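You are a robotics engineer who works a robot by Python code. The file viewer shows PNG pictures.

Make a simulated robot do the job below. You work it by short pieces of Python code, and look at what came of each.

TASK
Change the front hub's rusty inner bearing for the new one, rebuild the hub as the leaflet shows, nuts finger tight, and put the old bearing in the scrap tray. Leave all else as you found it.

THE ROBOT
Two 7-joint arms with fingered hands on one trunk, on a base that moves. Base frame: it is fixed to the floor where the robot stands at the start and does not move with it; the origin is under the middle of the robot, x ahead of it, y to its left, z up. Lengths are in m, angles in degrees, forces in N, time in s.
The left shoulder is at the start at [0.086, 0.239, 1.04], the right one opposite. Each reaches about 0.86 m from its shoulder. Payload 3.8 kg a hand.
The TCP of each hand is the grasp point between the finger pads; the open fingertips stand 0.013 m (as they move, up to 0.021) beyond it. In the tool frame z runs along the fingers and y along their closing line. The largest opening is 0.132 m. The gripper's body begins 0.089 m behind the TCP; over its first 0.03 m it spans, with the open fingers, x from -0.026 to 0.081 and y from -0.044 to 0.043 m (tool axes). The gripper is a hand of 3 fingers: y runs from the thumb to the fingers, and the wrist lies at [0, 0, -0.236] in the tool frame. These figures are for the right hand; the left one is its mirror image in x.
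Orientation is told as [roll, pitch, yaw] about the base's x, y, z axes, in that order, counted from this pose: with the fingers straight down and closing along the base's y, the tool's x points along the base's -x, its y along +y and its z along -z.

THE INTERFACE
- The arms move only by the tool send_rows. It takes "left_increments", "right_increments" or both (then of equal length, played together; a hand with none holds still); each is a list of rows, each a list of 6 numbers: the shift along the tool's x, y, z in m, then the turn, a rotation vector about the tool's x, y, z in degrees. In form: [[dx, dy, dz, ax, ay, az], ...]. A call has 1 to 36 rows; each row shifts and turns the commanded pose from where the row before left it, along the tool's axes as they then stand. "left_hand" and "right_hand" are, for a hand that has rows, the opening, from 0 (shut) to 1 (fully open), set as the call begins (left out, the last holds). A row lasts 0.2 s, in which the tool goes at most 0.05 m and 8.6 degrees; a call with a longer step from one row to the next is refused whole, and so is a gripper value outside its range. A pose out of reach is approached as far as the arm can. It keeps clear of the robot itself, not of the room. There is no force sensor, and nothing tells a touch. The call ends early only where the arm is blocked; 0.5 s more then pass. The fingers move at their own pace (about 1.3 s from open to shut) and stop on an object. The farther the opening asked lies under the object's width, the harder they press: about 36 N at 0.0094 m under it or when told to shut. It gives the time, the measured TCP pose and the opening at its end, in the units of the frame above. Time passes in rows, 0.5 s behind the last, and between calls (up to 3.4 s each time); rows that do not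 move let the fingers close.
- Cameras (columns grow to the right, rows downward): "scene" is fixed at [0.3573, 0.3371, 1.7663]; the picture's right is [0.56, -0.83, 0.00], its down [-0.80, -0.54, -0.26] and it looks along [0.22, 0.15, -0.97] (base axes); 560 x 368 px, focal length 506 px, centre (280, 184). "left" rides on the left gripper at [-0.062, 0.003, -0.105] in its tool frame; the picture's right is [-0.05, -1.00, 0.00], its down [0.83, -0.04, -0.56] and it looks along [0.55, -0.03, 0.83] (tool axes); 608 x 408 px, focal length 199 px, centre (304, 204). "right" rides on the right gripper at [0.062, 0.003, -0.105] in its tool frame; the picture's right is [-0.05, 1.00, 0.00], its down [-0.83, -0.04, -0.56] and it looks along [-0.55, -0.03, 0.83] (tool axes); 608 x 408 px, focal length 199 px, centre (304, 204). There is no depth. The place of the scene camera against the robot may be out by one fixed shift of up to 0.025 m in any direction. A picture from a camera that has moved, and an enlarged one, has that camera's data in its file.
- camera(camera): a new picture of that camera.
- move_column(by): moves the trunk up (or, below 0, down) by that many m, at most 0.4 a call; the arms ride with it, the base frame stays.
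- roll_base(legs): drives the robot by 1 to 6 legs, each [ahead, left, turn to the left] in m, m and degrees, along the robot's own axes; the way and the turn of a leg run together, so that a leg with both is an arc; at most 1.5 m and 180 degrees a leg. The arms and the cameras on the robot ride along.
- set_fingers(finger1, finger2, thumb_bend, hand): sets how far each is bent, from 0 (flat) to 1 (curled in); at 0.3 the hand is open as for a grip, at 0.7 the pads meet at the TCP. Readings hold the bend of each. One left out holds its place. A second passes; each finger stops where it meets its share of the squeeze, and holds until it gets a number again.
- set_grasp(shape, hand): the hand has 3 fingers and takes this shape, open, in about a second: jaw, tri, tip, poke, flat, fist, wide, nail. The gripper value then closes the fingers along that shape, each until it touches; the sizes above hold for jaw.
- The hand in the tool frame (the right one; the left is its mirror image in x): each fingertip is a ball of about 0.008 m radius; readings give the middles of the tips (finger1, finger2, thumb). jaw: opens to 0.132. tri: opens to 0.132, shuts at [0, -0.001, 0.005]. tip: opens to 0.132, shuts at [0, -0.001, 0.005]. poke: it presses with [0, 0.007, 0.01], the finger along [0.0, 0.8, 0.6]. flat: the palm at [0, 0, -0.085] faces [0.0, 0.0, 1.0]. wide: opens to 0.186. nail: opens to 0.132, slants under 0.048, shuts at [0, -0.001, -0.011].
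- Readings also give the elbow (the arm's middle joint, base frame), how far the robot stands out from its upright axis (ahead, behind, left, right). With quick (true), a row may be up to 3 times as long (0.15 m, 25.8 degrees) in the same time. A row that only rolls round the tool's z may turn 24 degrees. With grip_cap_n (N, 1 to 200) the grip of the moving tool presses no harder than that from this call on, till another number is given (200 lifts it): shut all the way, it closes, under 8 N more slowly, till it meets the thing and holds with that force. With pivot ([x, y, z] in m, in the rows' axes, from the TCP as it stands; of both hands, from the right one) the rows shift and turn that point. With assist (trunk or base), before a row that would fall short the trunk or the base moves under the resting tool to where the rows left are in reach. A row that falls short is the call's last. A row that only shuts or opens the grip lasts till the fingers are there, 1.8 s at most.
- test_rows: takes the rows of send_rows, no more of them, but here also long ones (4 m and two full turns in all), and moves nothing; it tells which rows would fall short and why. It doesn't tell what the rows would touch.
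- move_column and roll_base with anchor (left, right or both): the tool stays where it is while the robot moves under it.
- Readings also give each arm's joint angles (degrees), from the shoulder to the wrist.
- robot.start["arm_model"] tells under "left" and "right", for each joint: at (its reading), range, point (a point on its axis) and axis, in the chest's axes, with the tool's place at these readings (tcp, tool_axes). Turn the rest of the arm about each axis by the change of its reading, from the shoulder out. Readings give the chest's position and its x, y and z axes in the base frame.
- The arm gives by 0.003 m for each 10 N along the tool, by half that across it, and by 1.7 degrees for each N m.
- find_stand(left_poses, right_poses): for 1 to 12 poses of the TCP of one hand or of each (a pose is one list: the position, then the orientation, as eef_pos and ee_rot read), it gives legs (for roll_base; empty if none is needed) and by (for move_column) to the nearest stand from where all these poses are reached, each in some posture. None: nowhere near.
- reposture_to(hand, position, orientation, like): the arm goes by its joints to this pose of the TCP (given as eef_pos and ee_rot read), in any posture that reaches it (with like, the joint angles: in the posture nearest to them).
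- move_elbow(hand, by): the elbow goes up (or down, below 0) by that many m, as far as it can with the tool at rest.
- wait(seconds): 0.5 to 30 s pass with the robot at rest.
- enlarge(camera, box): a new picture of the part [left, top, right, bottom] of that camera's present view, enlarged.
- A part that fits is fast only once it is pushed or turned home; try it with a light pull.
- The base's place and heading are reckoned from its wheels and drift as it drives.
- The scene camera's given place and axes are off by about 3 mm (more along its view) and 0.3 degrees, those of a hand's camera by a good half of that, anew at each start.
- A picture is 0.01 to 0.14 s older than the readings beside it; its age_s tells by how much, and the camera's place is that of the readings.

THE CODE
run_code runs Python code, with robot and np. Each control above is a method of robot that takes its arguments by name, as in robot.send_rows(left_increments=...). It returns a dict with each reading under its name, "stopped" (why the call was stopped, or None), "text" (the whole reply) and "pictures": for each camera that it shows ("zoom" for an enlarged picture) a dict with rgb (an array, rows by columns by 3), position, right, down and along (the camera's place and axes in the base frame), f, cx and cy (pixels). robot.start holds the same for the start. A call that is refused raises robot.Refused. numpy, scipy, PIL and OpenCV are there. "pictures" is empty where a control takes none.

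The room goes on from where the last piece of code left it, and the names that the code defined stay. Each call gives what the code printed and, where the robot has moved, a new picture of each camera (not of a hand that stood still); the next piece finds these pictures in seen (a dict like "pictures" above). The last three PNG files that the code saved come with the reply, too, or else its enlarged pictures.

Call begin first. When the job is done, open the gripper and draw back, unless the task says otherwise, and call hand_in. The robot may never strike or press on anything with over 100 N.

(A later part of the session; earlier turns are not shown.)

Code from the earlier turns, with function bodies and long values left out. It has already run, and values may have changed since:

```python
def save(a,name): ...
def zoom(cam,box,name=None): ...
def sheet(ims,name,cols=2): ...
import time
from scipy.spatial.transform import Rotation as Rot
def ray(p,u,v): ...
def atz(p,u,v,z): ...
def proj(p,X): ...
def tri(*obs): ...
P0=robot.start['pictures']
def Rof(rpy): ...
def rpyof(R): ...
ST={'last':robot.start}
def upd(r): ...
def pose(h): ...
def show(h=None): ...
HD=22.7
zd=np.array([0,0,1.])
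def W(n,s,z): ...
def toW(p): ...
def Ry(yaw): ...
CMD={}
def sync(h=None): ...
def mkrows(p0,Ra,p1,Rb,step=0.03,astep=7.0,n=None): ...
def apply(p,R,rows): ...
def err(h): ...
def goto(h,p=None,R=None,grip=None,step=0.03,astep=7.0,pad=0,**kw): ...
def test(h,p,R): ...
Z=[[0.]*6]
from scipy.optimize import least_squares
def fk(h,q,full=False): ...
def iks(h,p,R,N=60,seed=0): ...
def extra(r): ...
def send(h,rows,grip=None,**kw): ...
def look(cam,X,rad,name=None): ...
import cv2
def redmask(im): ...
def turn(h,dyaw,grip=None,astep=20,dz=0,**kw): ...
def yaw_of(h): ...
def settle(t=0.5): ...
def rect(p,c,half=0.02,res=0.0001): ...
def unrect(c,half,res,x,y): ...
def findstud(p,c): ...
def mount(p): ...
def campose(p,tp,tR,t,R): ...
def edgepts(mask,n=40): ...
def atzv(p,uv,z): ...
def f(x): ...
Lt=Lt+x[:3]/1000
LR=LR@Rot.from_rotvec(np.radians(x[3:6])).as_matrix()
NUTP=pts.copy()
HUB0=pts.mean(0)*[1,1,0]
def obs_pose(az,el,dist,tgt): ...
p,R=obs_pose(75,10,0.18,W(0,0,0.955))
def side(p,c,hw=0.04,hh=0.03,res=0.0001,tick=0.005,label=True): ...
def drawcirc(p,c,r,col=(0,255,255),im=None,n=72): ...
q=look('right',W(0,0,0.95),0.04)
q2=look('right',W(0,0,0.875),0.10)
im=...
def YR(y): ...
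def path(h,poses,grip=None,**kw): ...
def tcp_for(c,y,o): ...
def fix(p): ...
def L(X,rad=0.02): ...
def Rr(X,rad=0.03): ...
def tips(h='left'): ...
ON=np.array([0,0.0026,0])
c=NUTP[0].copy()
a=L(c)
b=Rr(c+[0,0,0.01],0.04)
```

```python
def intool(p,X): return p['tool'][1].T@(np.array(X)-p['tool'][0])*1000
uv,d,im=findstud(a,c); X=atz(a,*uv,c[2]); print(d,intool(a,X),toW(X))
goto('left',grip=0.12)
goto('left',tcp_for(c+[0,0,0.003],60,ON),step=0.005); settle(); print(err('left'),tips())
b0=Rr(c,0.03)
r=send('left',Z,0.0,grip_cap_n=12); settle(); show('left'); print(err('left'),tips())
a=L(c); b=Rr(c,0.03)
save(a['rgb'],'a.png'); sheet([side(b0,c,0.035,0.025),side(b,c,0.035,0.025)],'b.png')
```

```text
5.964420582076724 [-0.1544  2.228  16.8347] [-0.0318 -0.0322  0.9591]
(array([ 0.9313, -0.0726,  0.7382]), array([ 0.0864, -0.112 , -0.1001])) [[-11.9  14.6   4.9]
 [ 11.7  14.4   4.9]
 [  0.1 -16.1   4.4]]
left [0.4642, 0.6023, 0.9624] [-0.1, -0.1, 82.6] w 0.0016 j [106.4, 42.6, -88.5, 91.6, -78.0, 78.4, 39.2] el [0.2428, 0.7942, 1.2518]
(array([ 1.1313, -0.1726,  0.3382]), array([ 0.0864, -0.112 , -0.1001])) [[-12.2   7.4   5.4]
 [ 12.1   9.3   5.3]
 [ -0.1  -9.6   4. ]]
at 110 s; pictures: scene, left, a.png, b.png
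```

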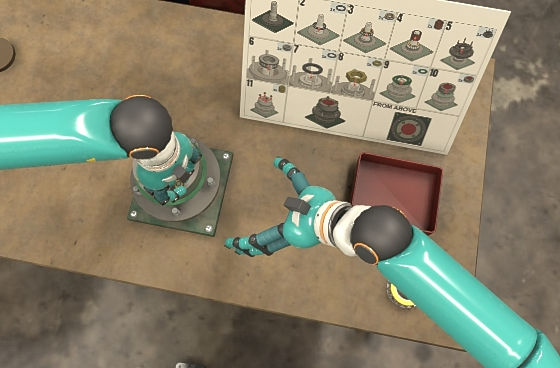

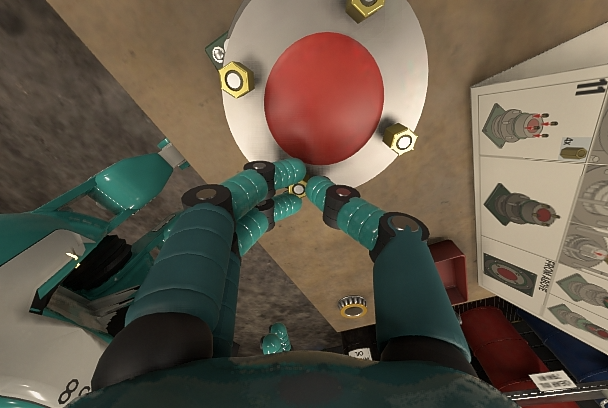

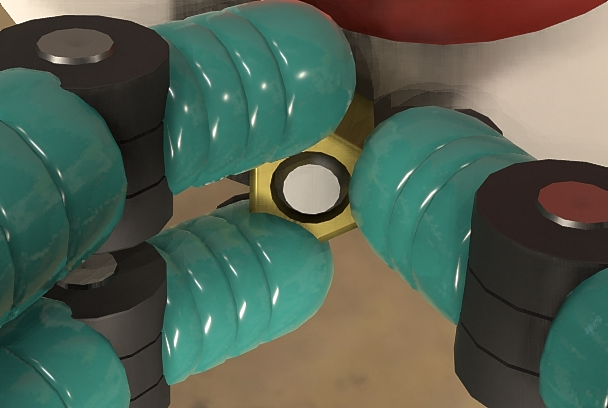

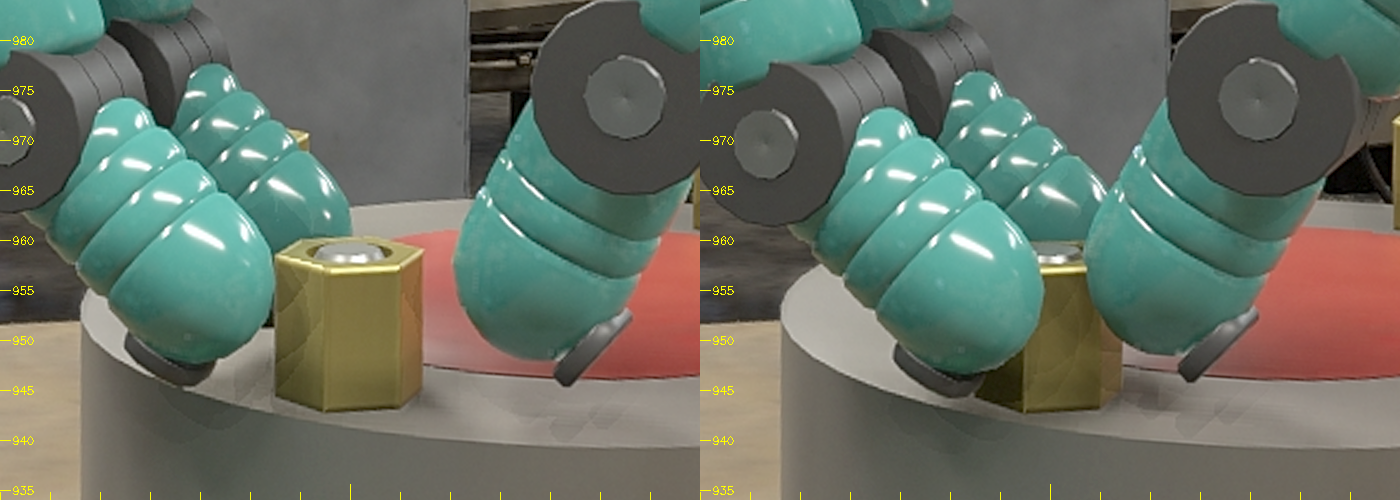

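```python
def twist(c,y0,y1,o,dz=0,dstep=8.0,grip=None,**kw):
    n=int(np.ceil(abs(y1-y0)/dstep))
    poses=[(tcp_for(np.array(c)+[0,0,dz*k/n],y0+(y1-y0)*k/n,o),YR(y0+(y1-y0)*k/n)) for k in range(1,n+1)]
    return path('left',poses,grip,**kw)
t0=time.time()
cc=c+[0,0,0.003]
ims=[];ims2=[]
for y0,y1 in [(60,90),(90,120),(120,180)]:
    twist(cc,y0,y1,ON); settle(); print(err('left'),tips().ravel(),ST['last']['left_joint angles'])
    ims.append(L(c)['rgb']); ims2.append(side(Rr(c),c,0.03,0.02))
print(time.time()-t0)
sheet([i for pr in zip(ims,ims2) for i in pr],'a.png')
```

```text
(array([0.2117, 0.7937, 1.1382]), array([ 0.1846,  0.0769, -0.2   ])) [-11.6   7.7   5.4  12.1   9.3   5.3   0.2 -10.    4.3] [107.4, 42.7, -90.0, 91.4, -77.0, 77.4, 68.6]
(array([0.4347, 0.8288, 1.2382]), array([ 0.0795, -0.0606,  0.    ])) [-11.6   7.7   5.4  12.    7.9   5.2   0.2 -10.    4.3] [108.5, 43.0, -91.7, 91.8, -75.9, 76.2, 98.5]
(array([ 0.3136, -0.6015,  1.4382]), array([ 0.3541, -0.0678,  0.3005])) [-11.6   7.7   5.4  12.    7.9   5.2   0.2 -10.    4.3] [112.6, 43.0, -97.3, 92.7, -72.5, 72.3, 158.3]
38.59173393249512
at 116 s; pictures: scene, left, a.png
```

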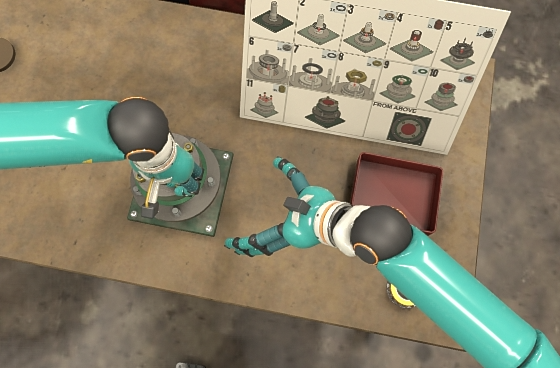

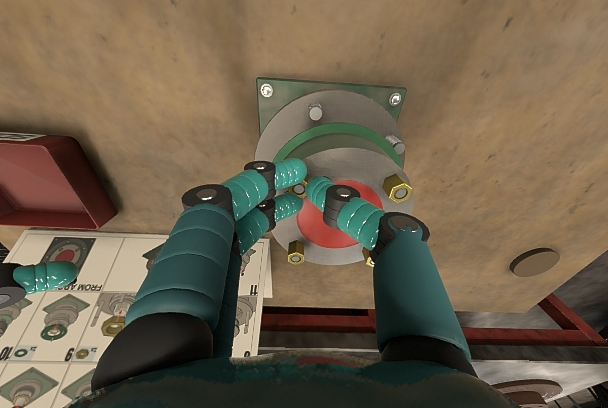

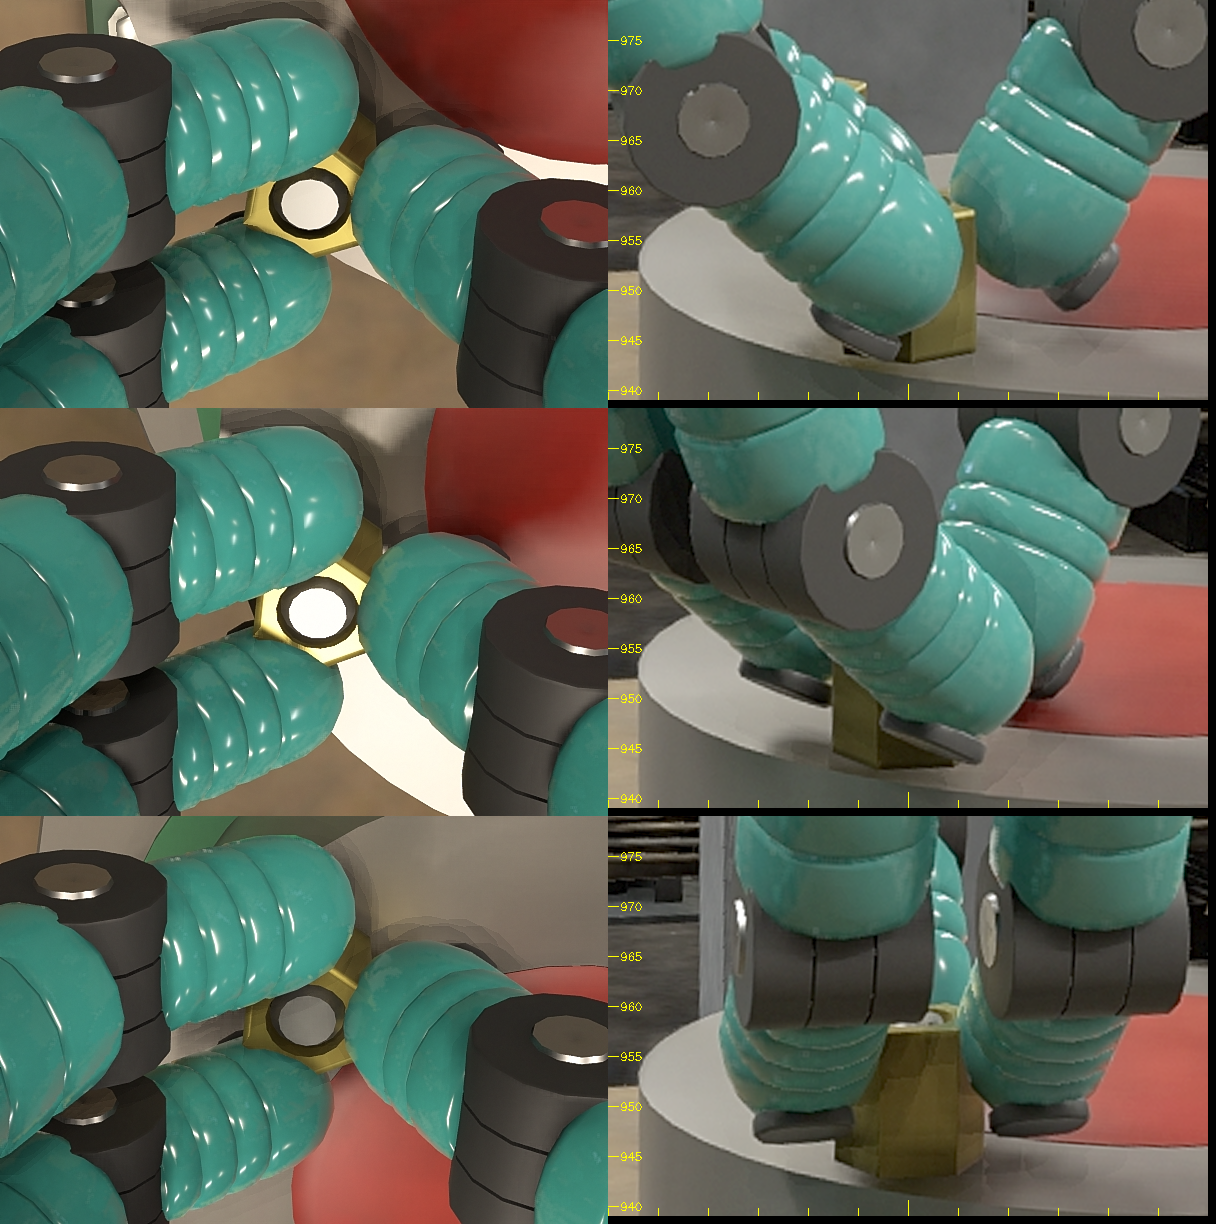

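```python
t0=time.time()
def swing(c,y1,o,grip=None):
    """free swing about the tool's z, then recentre"""
    n=max(1,int(np.ceil(abs(y1-yaw_of('left'))/23.9))); dy=y1-yaw_of('left')
    rows=[[0,0,0,0,0,-dy/n]]*n
    p,R=apply(*CMD['left'],rows); rows=rows+mkrows(p,R,tcp_for(c,y1,o),YR(y1),0.01)
    return send('left',rows,grip)
send('left',Z,0.2); print(time.time()-t0)
swing(cc+[0,0,0.001],-120,ON); print(time.time()-t0); print(err('left'),ST['last']['left_joint angles'])
b0=Rr(c); print(time.time()-t0);a0=L(c); print(time.time()-t0)
goto('left',tcp_for(cc,-120,ON)); send('left',Z,0.0,grip_cap_n=12); print(tips().ravel())
twist(cc,-120,180,ON,dz=0.001,dstep=8.4); print(time.time()-t0,ST['last']['time_s'],tips().ravel())
a1=L(c)
send('left',Z,0.2); swing(cc+[0,0,0.002],-120,ON); b=Rr(c); a2=L(c)
print(time.time()-t0,ST['last']['time_s'])
sheet([a0['rgb'],side(b0,c,0.015,0.01,0.00005,0.001),a2['rgb'],side(b,c,0.015,0.01,0.00005,0.001),a1['rgb']],'a.png')
```

```text
5.385812282562256
13.700672388076782
(array([1.1892, 0.0667, 0.1382]), array([-0.0386, -0.2975, -0.2   ])) [99.9, 42.9, -79.1, 93.4, -83.9, 84.7, -139.0]
17.156455039978027
20.275581121444702
[-12.    6.1   3.7  11.8   5.2   3.6  -0.4  -8.9   3.8]
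58.61529588699341 130.0 [-12.    6.1   3.7  11.3   6.9   3.5  -0.8  -8.4   3.5]
88.44445967674255 134.9
at 135 s; pictures: scene, left, a.png
```

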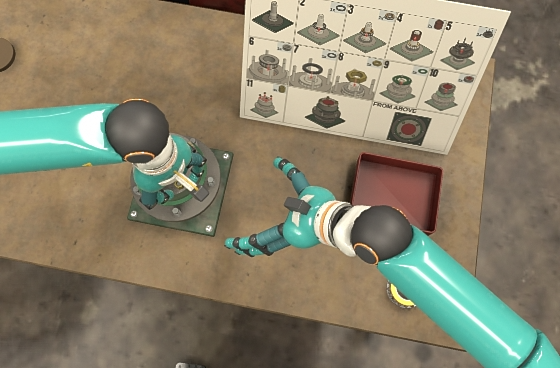

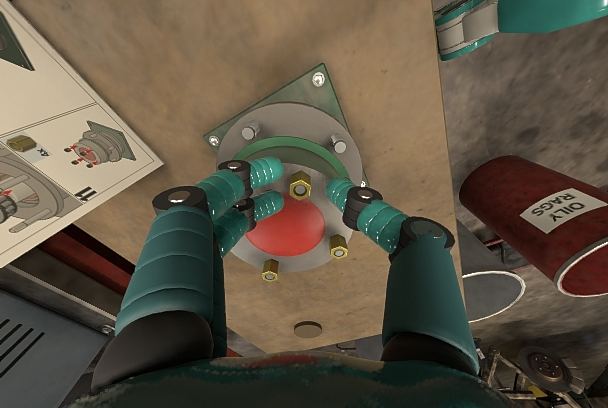

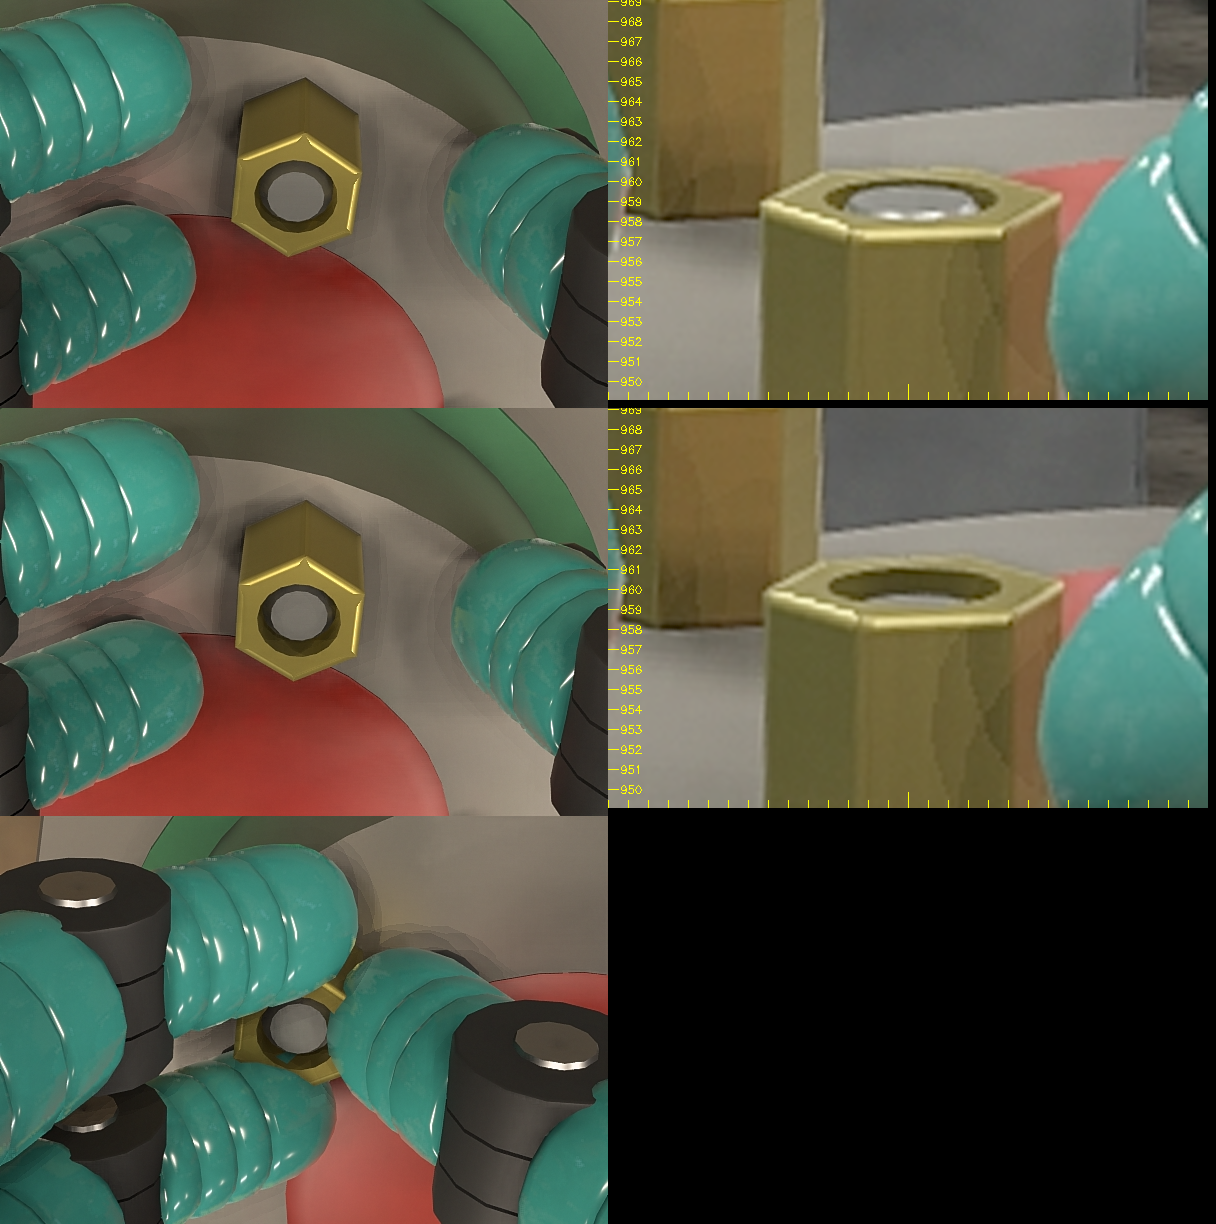

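```python
CAMINFO={'left':(198.6,304,204,608,408),'right':(198.6,304,204,608,408)}
pr=robot.camera(camera='right')['pictures']['right']; pr['tool']=pose('right'); Rt,RR=mount(pr); print(Rt)
Rt=np.array([0.062,0.003,-0.105])
def look(cam,X,rad,name=None):
    if cam=='scene': p=dict(P0['scene']); H,Wd=368,560
    else:
        p=campose(dict(f=198.6,cx=304,cy=204),*pose(cam),*((Lt,LR) if cam=='left' else (Rt,RR))); H,Wd=408,608
    u,v=proj(p,X); d=(np.array(X)-p['position'])@p['along']
    hh=min(max(rad*p['f']/d,H/12),H/2); hw=hh*Wd/H
    u=min(max(u,hw),Wd-hw); v=min(max(v,hh),H-hh)
    z=zoom(cam,[round(u-hw),round(v-hh),round(u+hw),round(v+hh)],name); z['cam']=cam
    if cam!='scene': z['tool']=pose(cam); z['cmd']=(CMD[cam][0].copy(),CMD[cam][1].copy())
    return z
def unstroke(c,zt,dz=0.001,y0=-120,y1=180,cap=12):
    """hand is open at y0; close, turn, and stay closed"""
    cc=np.array([c[0],c[1],zt])
    send('left',Z,0.0,grip_cap_n=cap); t1=tips()
    twist(cc,y0,y1,ON,dz=dz,dstep=8.4); t2=tips()
    print('z %.4f'%zt,'tips y',t1[:,1],t2[:,1],'z',t1[:,2],t2[:,2],'err',err('left')[0].round(1))
def back(c,zt,y0=-120):
    send('left',Z,0.2); swing(np.array([c[0],c[1],zt]),y0,ON)
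t0=time.time(); ims=[]
goto('left',tcp_for([c[0],c[1],0.9615],-120,ON))
for k in range(3):
    unstroke(c,0.9615); a=L(c); back(c,0.9615); ims+=[a['rgb'],side(Rr(c),c+[0,0,-0.002],0.024,0.016,0.00008,0.002)]
print(time.time()-t0); sheet(ims,'a.png')
```

```text
[ 0.0603  0.0044 -0.1064]
z 0.9615 tips y [  7.2   8.3 -10.8] [-8.  -3.9 -1.3] z [5.4 5.4 6. ] [0.5 3.3 2.2] err [ 1.3  6.5 -3.7]
z 0.9615 tips y [ 6.1  9.1 -9. ] [-10.6   2.9  -5.3] z [5.9 4.4 4.9] [-2.1  4.4  4.5] err [1.1 4.3 1.6]
z 0.9615 tips y [ 7.3 10.6 -9.5] [-13.8  -1.1  -1.4] z [5.1 6.3 3.8] [-5.7  3.2  2.2] err [ 2.3  5.8 -0.9]
385.8455619812012
at 182 s; pictures: scene, left, a.png
```

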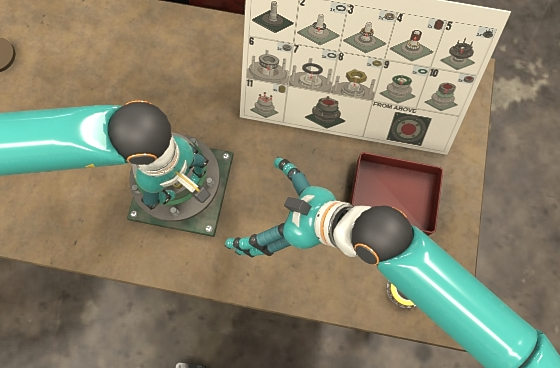

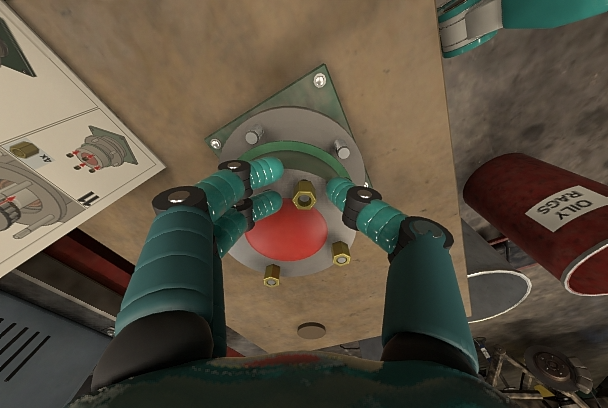

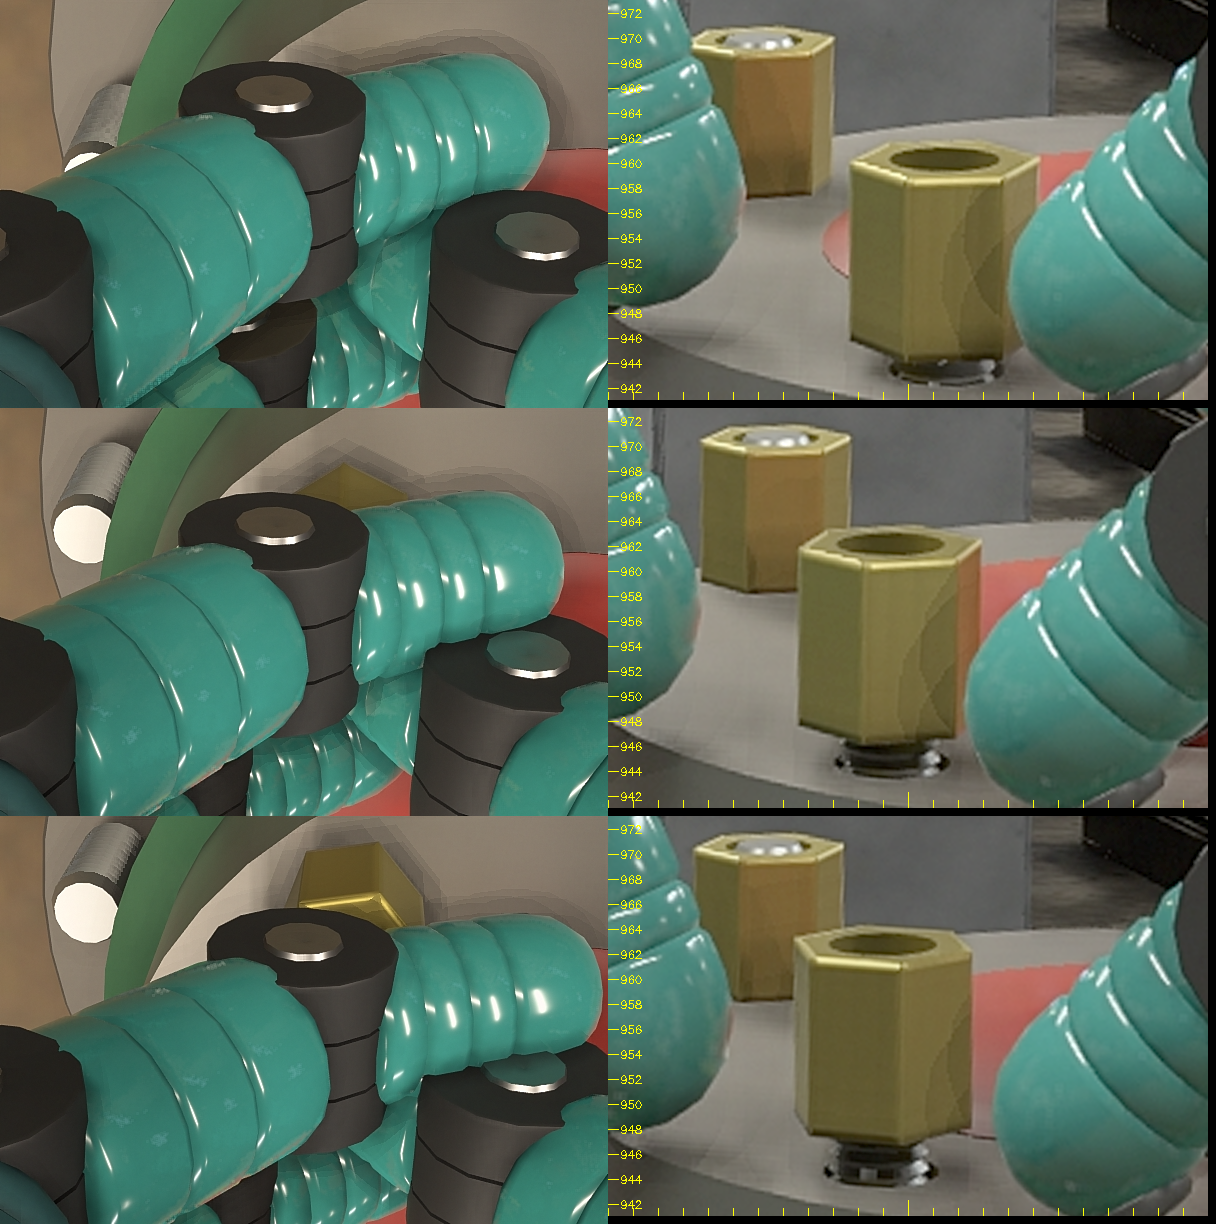

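```python
goto('left',tcp_for([c[0],c[1],1.0],-120,ON)); 
def fingers(f,t,h='left'):
    return upd(robot.set_fingers(finger1=f,finger2=f,thumb_bend=t,hand=h))
for f_,t_ in [(0.62,0.62),(0.70,0.66),(0.715,0.675),(0.73,0.69),(0.64,0.62)]:
    r=fingers(f_,t_); print(f_,t_,r['left_bend'],tips().ravel(),r['time_s'])
a=L(W(0,0,0.955),0.07)
def angs(X): w=toW(X); return round(float(np.degrees(np.arctan2(w[1],w[0]))),2),round(float(np.hypot(w[0],w[1])*1000),2)
def studpos(ang,z=0.959): return W(0.046*np.cos(np.radians(ang)),0.046*np.sin(np.radians(ang)),z)
for an in (135,45,-45):
    uv,d,im=findstud(a,studpos(an)); print(an,d,angs(atz(a,*uv,0.959)))
save(rect(a,W(0,0,0.959),0.06,0.0002),'a.png')
```

```text
0.62 0.62 [0.62, 0.62, 0.62] [-12.1  21.    4.8  12.1  20.7   4.8   0.5 -23.6   4.3] 187.4
0.7 0.66 [0.7, 0.7, 0.66] [-11.9   8.9   5.2  12.    8.6   6.    0.5 -16.3   4. ] 188.5
0.715 0.675 [0.71, 0.71, 0.67] [-11.8   7.    4.9  11.4   5.3   5.3   0.2 -14.2   4.4] 189.4
0.73 0.69 [0.73, 0.73, 0.69] [-11.8   1.5   1.2  12.1   3.1   1.1   0.1 -11.4   4. ] 190.9
0.64 0.62 [0.64, 0.64, 0.62] [-12.3  17.8   5.   11.9  18.6   4.8   0.2 -22.2   3.5] 192.1
135 6.050259243299905 (132.38, 45.53)
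45 7.015941903940012 (44.63, 47.21)
-45 25.642028650180652 (-45.35, 47.21)
at 192 s; pictures: scene, left, a.png
```

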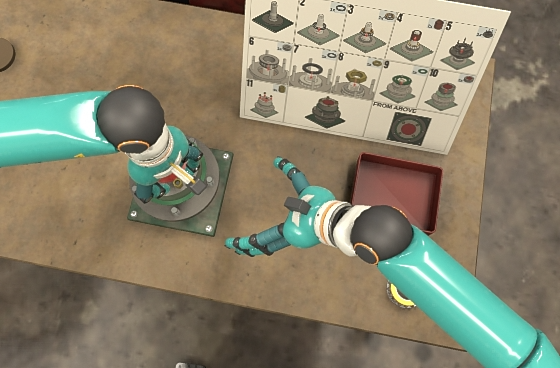

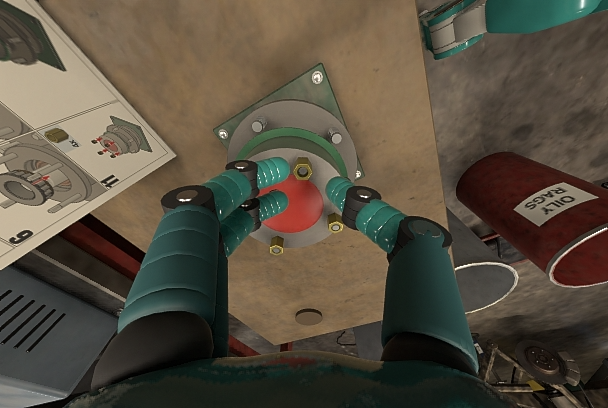

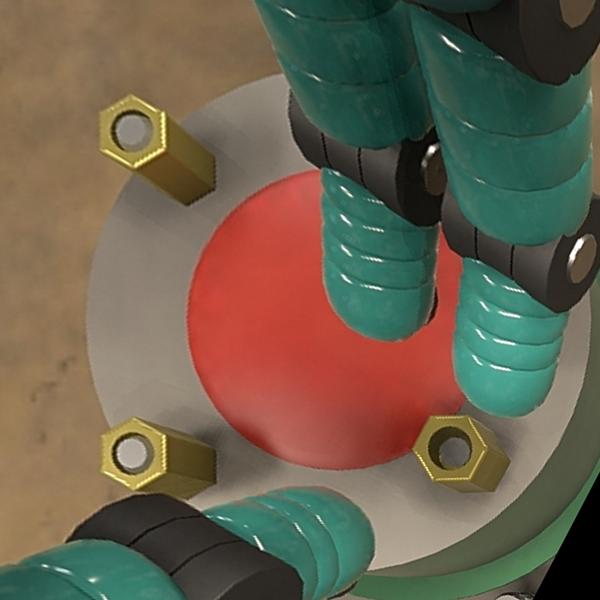

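```python
def hextemp(af,th,rin,res):
    n=int(af*0.62/res)+4; T=np.zeros((2*n+1,2*n+1),np.uint8)
    a=np.radians(th+30+60*np.arange(6)); R_=af/np.sqrt(3)/res   # th: direction of a flat's normal, from +n, CCW
    pts=np.stack([n-R_*np.sin(a),n-R_*np.cos(a)],1)
    cv2.polylines(T,[np.round(pts*16).astype(np.int32)],True,255,1,cv2.LINE_AA,4)
    if rin: cv2.circle(T,(n*16,n*16),int(rin/res*16),255,1,cv2.LINE_AA,4)
    T=T.astype(np.float32); return T/T.sum()
def gradmag(im,s=1.2):
    g=cv2.GaussianBlur(np.log(im.astype(np.float32)+25),(0,0),s)
    m=np.sqrt((cv2.Sobel(g,-1,1,0)**2+cv2.Sobel(g,-1,0,1)**2).sum(2)); return np.sqrt(m)
def findhex(p,c,af=0.0128,rin=0.0042,srch=0.005,res=0.0001):
    half=af*0.62+srch+0.001; im=rect(p,c,half,res); g=gradmag(im); best=(-1,)
    m=int((half-srch)/res)
    for th in np.arange(0,60,2.):
        f=cv2.filter2D(g,-1,hextemp(af,th,rin,res))[m:-m,m:-m]; y,x=np.unravel_index(np.argmax(f),f.shape)
        if f[y,x]>best[0]: best=(f[y,x],th,x+m,y+m)
    sc,th,x,y=best; T=hextemp(af,th,rin,res); n=T.shape[0]//2; im=im.copy()
    sub=im[y-n:y+n+1,x-n:x+n+1]; sub[T>T.max()*0.6]=(255,0,255)
    return unrect(c,half,res,x,y),th,float(sc/g.mean()),im
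def truepose(h='left'):
    """blend of reading and command"""
    return 0.5*pose(h)[0]+0.5*(CMD[h][0]+BIAS[h]),CMD[h][1]
BIAS={'left':np.array([0.0007,0.0001,0.0003]),'right':np.zeros(3)}
def L(X,rad=0.02):
    p=look('left',X,rad); p['tool']=(truepose()[0],pose('left')[1]); return campose(p,*p['tool'],Lt,LR)
OPEN=(0.62,0.615); SHUT=(0.72,0.692)
fingers(*OPEN)
ztop=0.9633
goto('left',[c[0],c[1],0.975],YR(-120)); goto('left',[c[0],c[1],0.9625],step=0.006)
a=L([c[0],c[1],ztop]); X,th,sc,im=findhex(a,[c[0],c[1],ztop]); print(intool(a,X),th,sc,angs(X))
save(im,'a.png')
```

```text
[ 2.8791 -2.4558 -1.8943] 2.0 2.8095014095306396 (-135.8, 43.56)
at 196 s; pictures: scene, left, a.png
```

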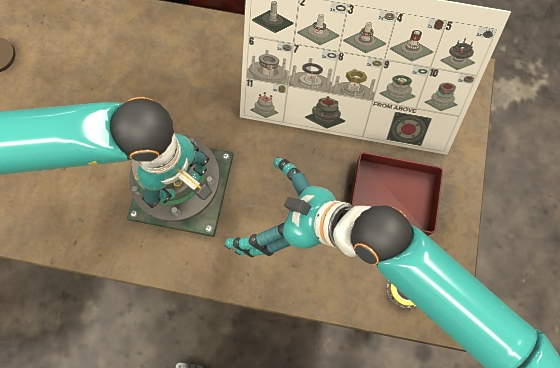

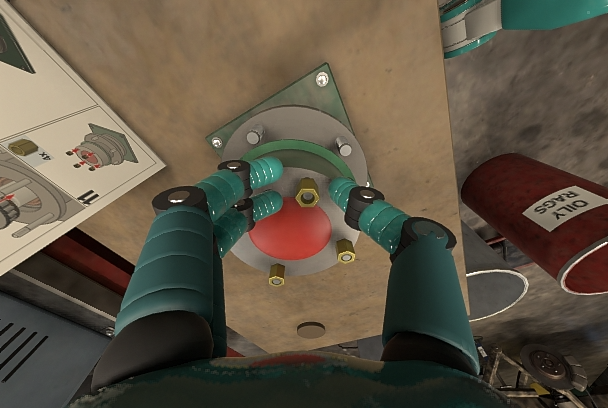

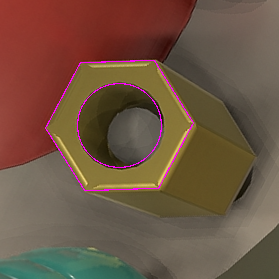

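```python
print(err('left'),err('right'),ST['last']['robot x, y, heading'],ST['last']['chest position'])
def fitcirc(P,r=None):
    P=np.array(P)[:,:2]
    f=lambda x: np.hypot(*(P-x[:2]).T)-(x[2] if r is None else r)
    m=P.mean(0); s=least_squares(f,np.r_[m,np.hypot(*(P-m).T).mean()],loss='soft_l1',f_scale=0.0002); return s.x,np.median(abs(s.fun))
fingers(0.3,0.3)
goto('left',W(0,0,1.0),YR(-120))
for y in (-120,0,120):
    turn('left',y-yaw_of('left')); settle()
    a=L(W(0,0,0.95),0.06); E=edgepts(redmask(a['rgb'])[0],60); xx,rs=fitcirc(atzv(a,E,0.945))
    print(y,toW([xx[0],xx[1],0])*1000,xx[2]*1000,rs*1000,err('left')[0])
    for an in (135,45,-45):
        uv,d,im=findstud(a,studpos(an)); X=atz(a,*uv,0.959)-[xx[0],xx[1],0]+HUB0; print('   ',an,round(d,1),angs(X))
save(a['rgb'],'a.png')
```

```text
(array([ 4.4103, -1.7029, -2.5   ]), array([ 0.1849, -0.1257, -0.7002])) (array([-1.2532,  0.0135,  2.7433]), array([-0.1082,  0.0551, -0.1275])) [0.0466, 0.3722, 22.5] [0.0398, 0.3686, 1.1729]
-120 [0.001  2.9417 0.    ] 34.06811278564408 0.08797231120169502 [ 1.298   0.5465 -7.1   ]
    135 6.2 (134.69, 48.05)
    45 6.4 (46.94, 48.02)
    -45 6.4 (-43.07, 46.22)
0 [-0.6327  1.2606  0.    ] 33.70589388817322 0.06526234579957643 [ 3.398  -0.7535 -4.3   ]
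    135 6.2 (135.05, 47.41)
    45 6.1 (46.89, 47.23)
    -45 6.1 (-43.26, 45.71)
120 [0.6109 0.8061 0.    ] 33.70191837886605 0.07612598400816295 [ 1.998  -1.4535 -3.6   ]
    135 6.1 (135.04, 47.25)
    45 6.1 (46.7, 47.34)
    -45 6.3 (-43.13, 45.9)
at 208 s; pictures: scene, left, a.png
```

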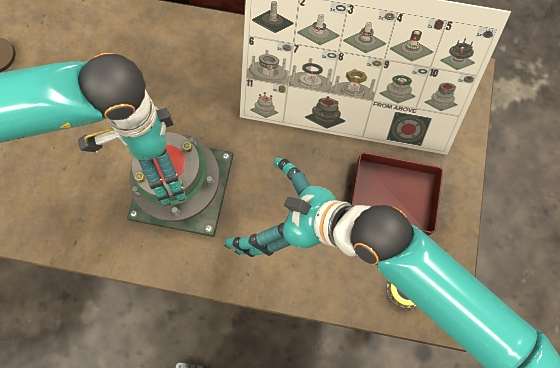

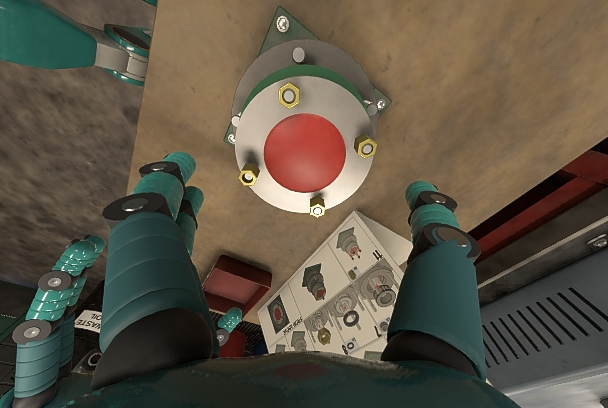

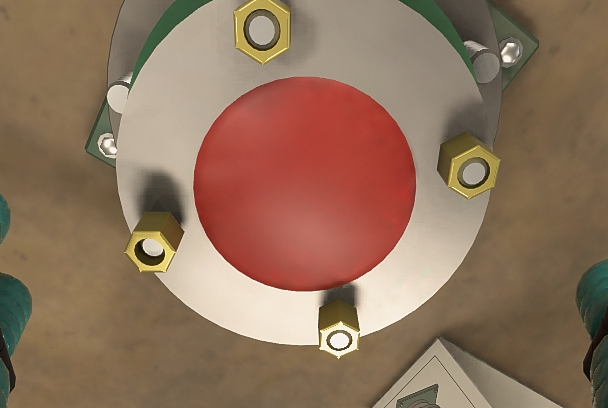

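```python
def filt(h='left',k=0.5):
    p,R=pose(h); p0,Ra=CMD[h]
    CMD[h]=(p0+k*(p-p0),Rot.from_rotvec(k*Rot.from_matrix(R@Ra.T).as_rotvec()).as_matrix()@Ra)
def truepose(h='left'): return 0.5*pose(h)[0]+0.5*CMD[h][0],CMD[h][1]
def go(h,p=None,R=None,k=0.5,**kw):
    r=goto(h,p,R,**kw); filt(h,k); return r
filt('left',0.9)
turn('left',-120-yaw_of('left')); filt()
c=studpos(-133.7)
fingers(*OPEN); filt()
go('left',[c[0],c[1],0.978],YR(-120)); print(err('left'))
go('left',[c[0],c[1],0.9625],step=0.006); print(err('left'))
def nutlook(ztop,xy=None):
    xy=CMD['left'][0] if xy is None else xy
    g=np.array([xy[0],xy[1],ztop]); a=L(g); X,th,sc,im=findhex(a,g); t=intool(a,X)
    return X,t,th,sc,im,a
X,t,th,sc,im,a=nutlook(ztop); print(t,th,sc,angs(X))
go('left',CMD['left'][0]+YR(-120)@[t[0]/1000,t[1]/1000,0],YR(-120+((th+30+30)%60-30)-0),k=0.3) if False else None
save(side(Rr(c),c,0.03,0.02),'a.png')
```

```text
(array([-0.3086, -0.2044, -0.85  ]), array([-0.0063, -0.0496,  0.1   ]))
(array([ 0.6914, -0.5544, -0.15  ]), array([-0.0465,  0.031 ,  0.05  ]))
[ 2.4378 -0.95   -1.0293] 2.0 2.9816198348999023 (-134.01, 44.27)
at 214 s; pictures: scene, left, a.png
```

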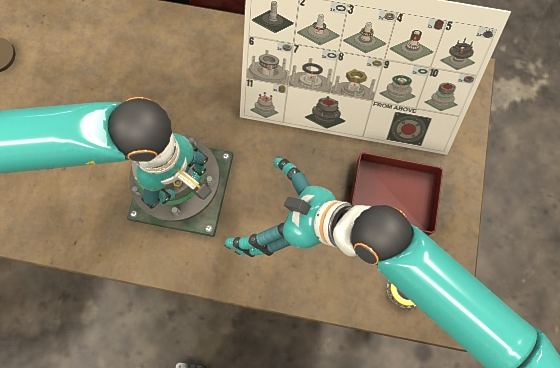

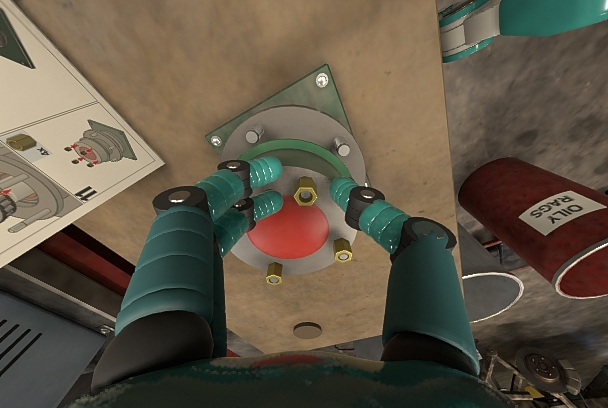

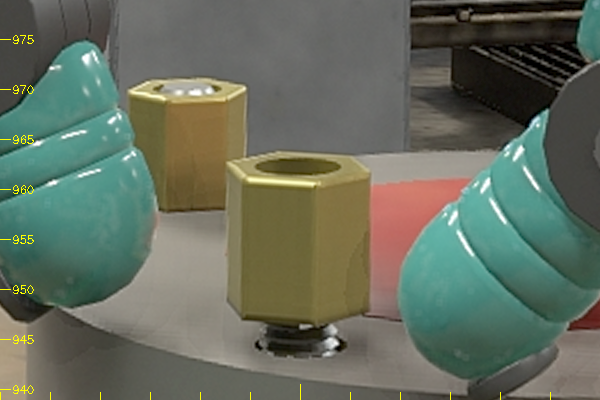

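```python
def rollto(y,astep=20,h='left'):
    return turn(h,y-yaw_of(h),astep=astep)
def aligned(th,lo): return lo+(th+30-lo)%60
def centre(t,y,z,o=(0,0)):
    p=CMD['left'][0]+CMD['left'][1]@[t[0]/1000-o[0],t[1]/1000-o[1],0]; p[2]=z
    go('left',p,YR(y),k=0.3)
t0=time.time()
centre(t,aligned(th,-146),0.9625)
X,t,th,sc,im,a0=nutlook(ztop); print(t,th,sc,angs(X),yaw_of('left'))
r=fingers(*SHUT); print(r['left_bend'],tips().ravel(),err('left')); a1=L(X); b1=side(Rr(c),c,0.03,0.02)
rollto(30,12); print(tips().ravel(),err('left')); a2=L(X)
rollto(160,12); print(tips().ravel(),err('left')); a3=L(X); b3=side(Rr(c),c,0.03,0.02)
print(time.time()-t0)
sheet([a0['rgb'],a1['rgb'],a2['rgb'],a3['rgb'],b1,b3],'a.png')
```

```text
[-1.6377 -1.7768 -1.3284] 2.0 3.5464584827423096 (-134.89, 45.74) -88.02992650615086
[0.71, 0.71, 0.7] [-12.5   7.    4.6  11.2   5.7   4.    1.  -11.5   5.3] (array([-0.6086, -0.1841, -0.26  ]), array([ 0.0513,  0.3205, -0.1691]))
[-11.9   5.8   3.5  11.7   7.    3.7  -0.4 -10.9   4. ] (array([ 0.5914, -0.3841,  0.24  ]), array([-0.2366, -0.0967,  0.2001]))
[-11.9   5.8   3.5  11.2   1.2   3.1  -0.1 -10.4   2.2] (array([-0.1086,  1.5159, -0.06  ]), array([-0.1107,  0.2224,  0.0002]))
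47.276453256607056
at 221 s; pictures: scene, left, a.png
```

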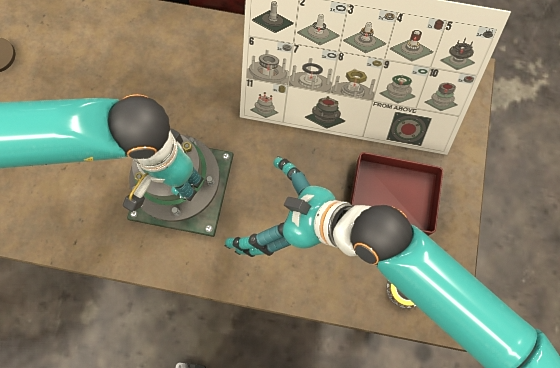

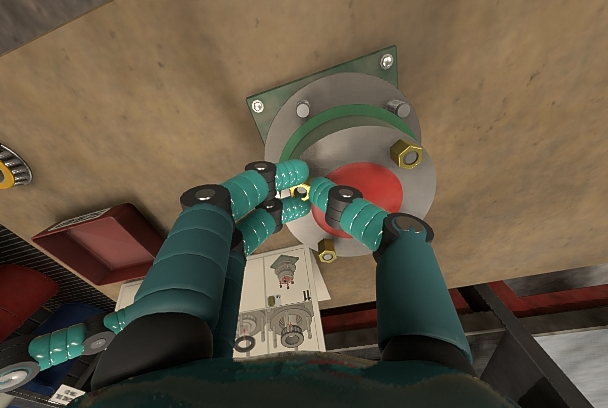

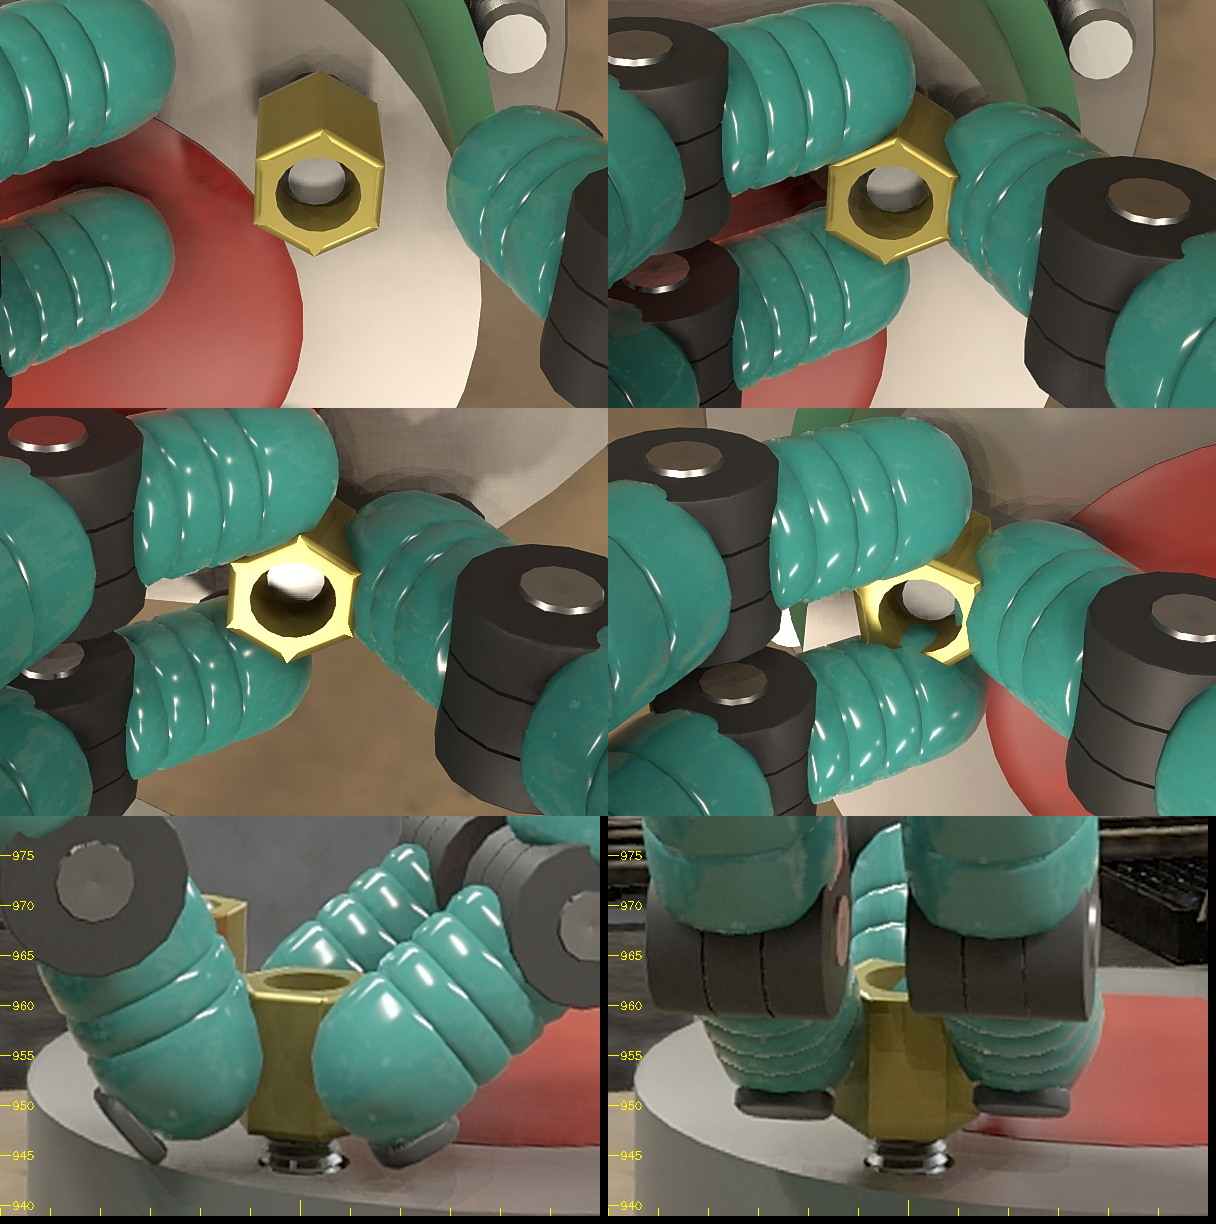

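```python
PITCH=0.00125
def release_back(y0):
    fingers(*OPEN); rollto(y0,23.9); filt()
def servo(ztop,z,lo,tol=0.9,maxit=3,verbose=True):
    """centre the open hand on the nut, aligned to the flats"""
    for it in range(maxit):
        X,t,th,sc,im,a=nutlook(ztop); y=aligned(th,lo); cur=yaw_of('left')
        if abs((y-cur+30)%60-30)<6 and abs(y-cur)<10: y=cur
        if verbose: print('   t',t.round(1),'th',th,'sc',round(sc,1),angs(X),'yaw',round(cur),'->',round(y))
        if sc<2.0: raise RuntimeError('no nut seen')
        if np.hypot(*t[:2])<tol and y==cur and abs(CMD['left'][0][2]-z)<0.001: break
        centre(t*0.8,y,z)
    return X,th,a
t0=time.time(); ims=[]
ztop+=PITCH*240/360
send('left',Z,grip_cap_n=7)
for k in range(2):
    release_back(-140)
    X,th,a=servo(ztop,ztop-0.0015,-150); ims.append(side(Rr(c),c,0.03,0.02))
    y0=yaw_of('left'); fingers(*SHUT); print(tips().ravel())
    rollto(min(y0+300,185),15); print(tips().ravel(),err('left')[0]); ims.append(L(X)['rgb'])
    ztop+=PITCH*(yaw_of('left')-y0)/360
print(time.time()-t0,ztop,ST['last']['time_s']); sheet(ims,'a.png')
```

```text
t [-3.7  0.7 -2.1] th 12.0 sc 3.0 (-134.35, 45.06) yaw -140 -> -140
   t [ 0.2 -0.9 -1.2] th 12.0 sc 2.9 (-134.94, 45.7) yaw -140 -> -140
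   t [ 0.9  0.5 -1.1] th 12.0 sc 3.0 (-135.2, 44.35) yaw -140 -> -140
[-11.8   9.6   3.4  11.9  12.3   4.8  -0.1 -13.    4.7]
[-12.1   7.5   3.5  11.4   3.3   3.   -0.6 -10.7   4.5] [ 0.1904  1.6488 -1.0033]
   t [-0.9 -0.2 -2.8] th 8.0 sc 2.9 (-135.14, 45.45) yaw -140 -> -140
   t [-0.1  0.2 -1.2] th 8.0 sc 3.0 (-134.75, 45.8) yaw -140 -> -140
[-11.9  10.6   3.9  12.2  10.6   4.   -0.1 -13.1   4.7]
[-11.9   3.3   3.2  11.1   6.    2.   -0.1 -13.1   4.7] [ 0.4485 -0.0771 -0.0325]
83.13864636421204 0.9662166667138277 244.5
at 245 s; pictures: scene, a.png
```

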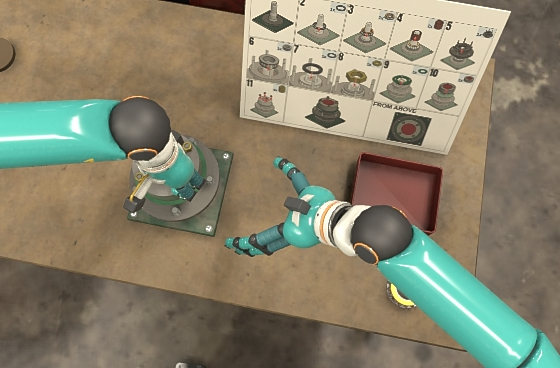

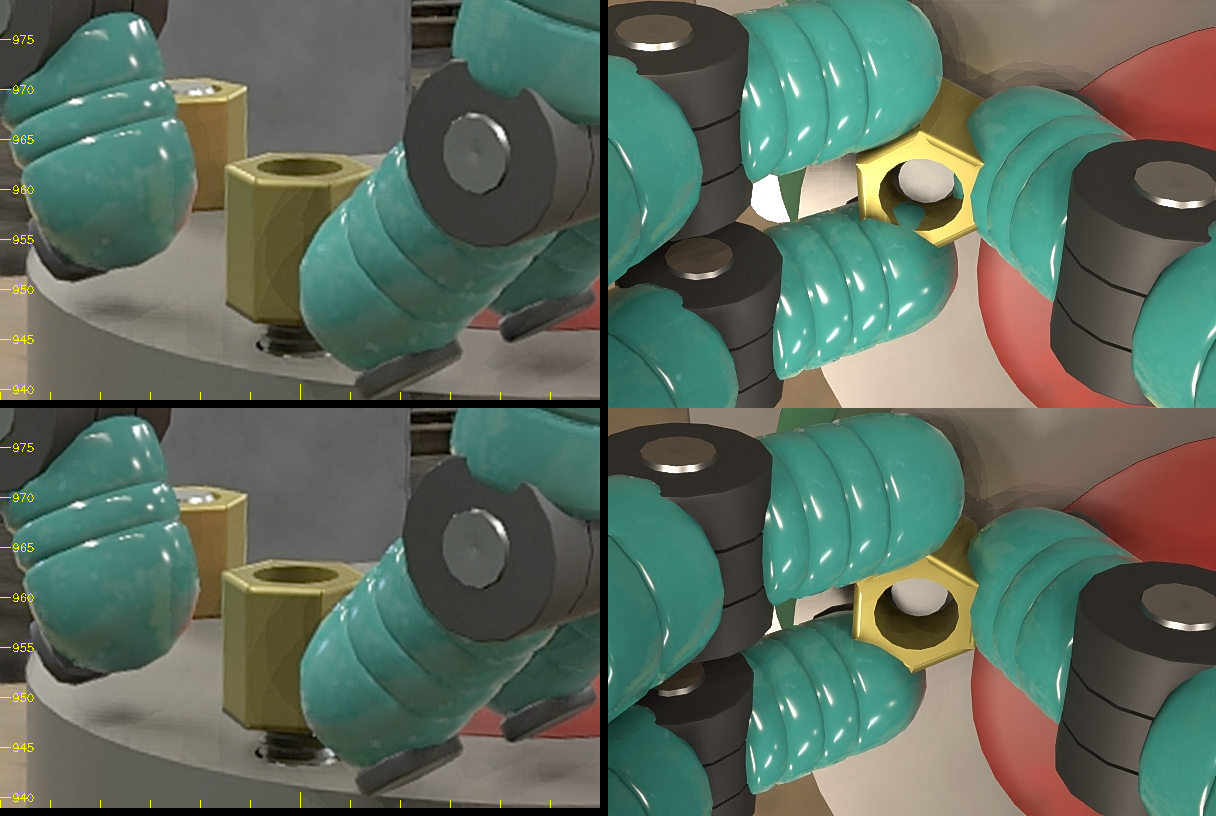

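```python
ztop=0.963
release_back(60)
X,th,a=servo(ztop,0.9635,45); 
fingers(*SHUT); print(tips().ravel()); ims=[side(Rr(c),c+[0,0,0.005],0.03,0.02)]; 
p=CMD['left'][0].copy()
goto('left',p+[0,0,0.004],step=0.002); print(tips().ravel(),err('left')[0]); ims.append(side(Rr(c),c+[0,0,0.005],0.03,0.02)); ims.append(L(X)['rgb'])
sheet(ims,'a.png')
```

```text
t [-0.4 -0.2  1.3] th 10.0 sc 2.8 (-134.55, 44.86) yaw 60 -> 100
   t [ 0.4 -0.4  0.7] th 10.0 sc 3.5 (-133.6, 43.82) yaw 100 -> 100
[-12.    9.8   4.6  12.2  10.7   5.5  -0.4 -12.1   4.3]
[-12.3   4.6   3.   12.1   8.2   4.3   0.4 -12.5   4.1] [ 0.6529  0.17   -0.79  ]
at 251 s; pictures: scene, left, a.png
```

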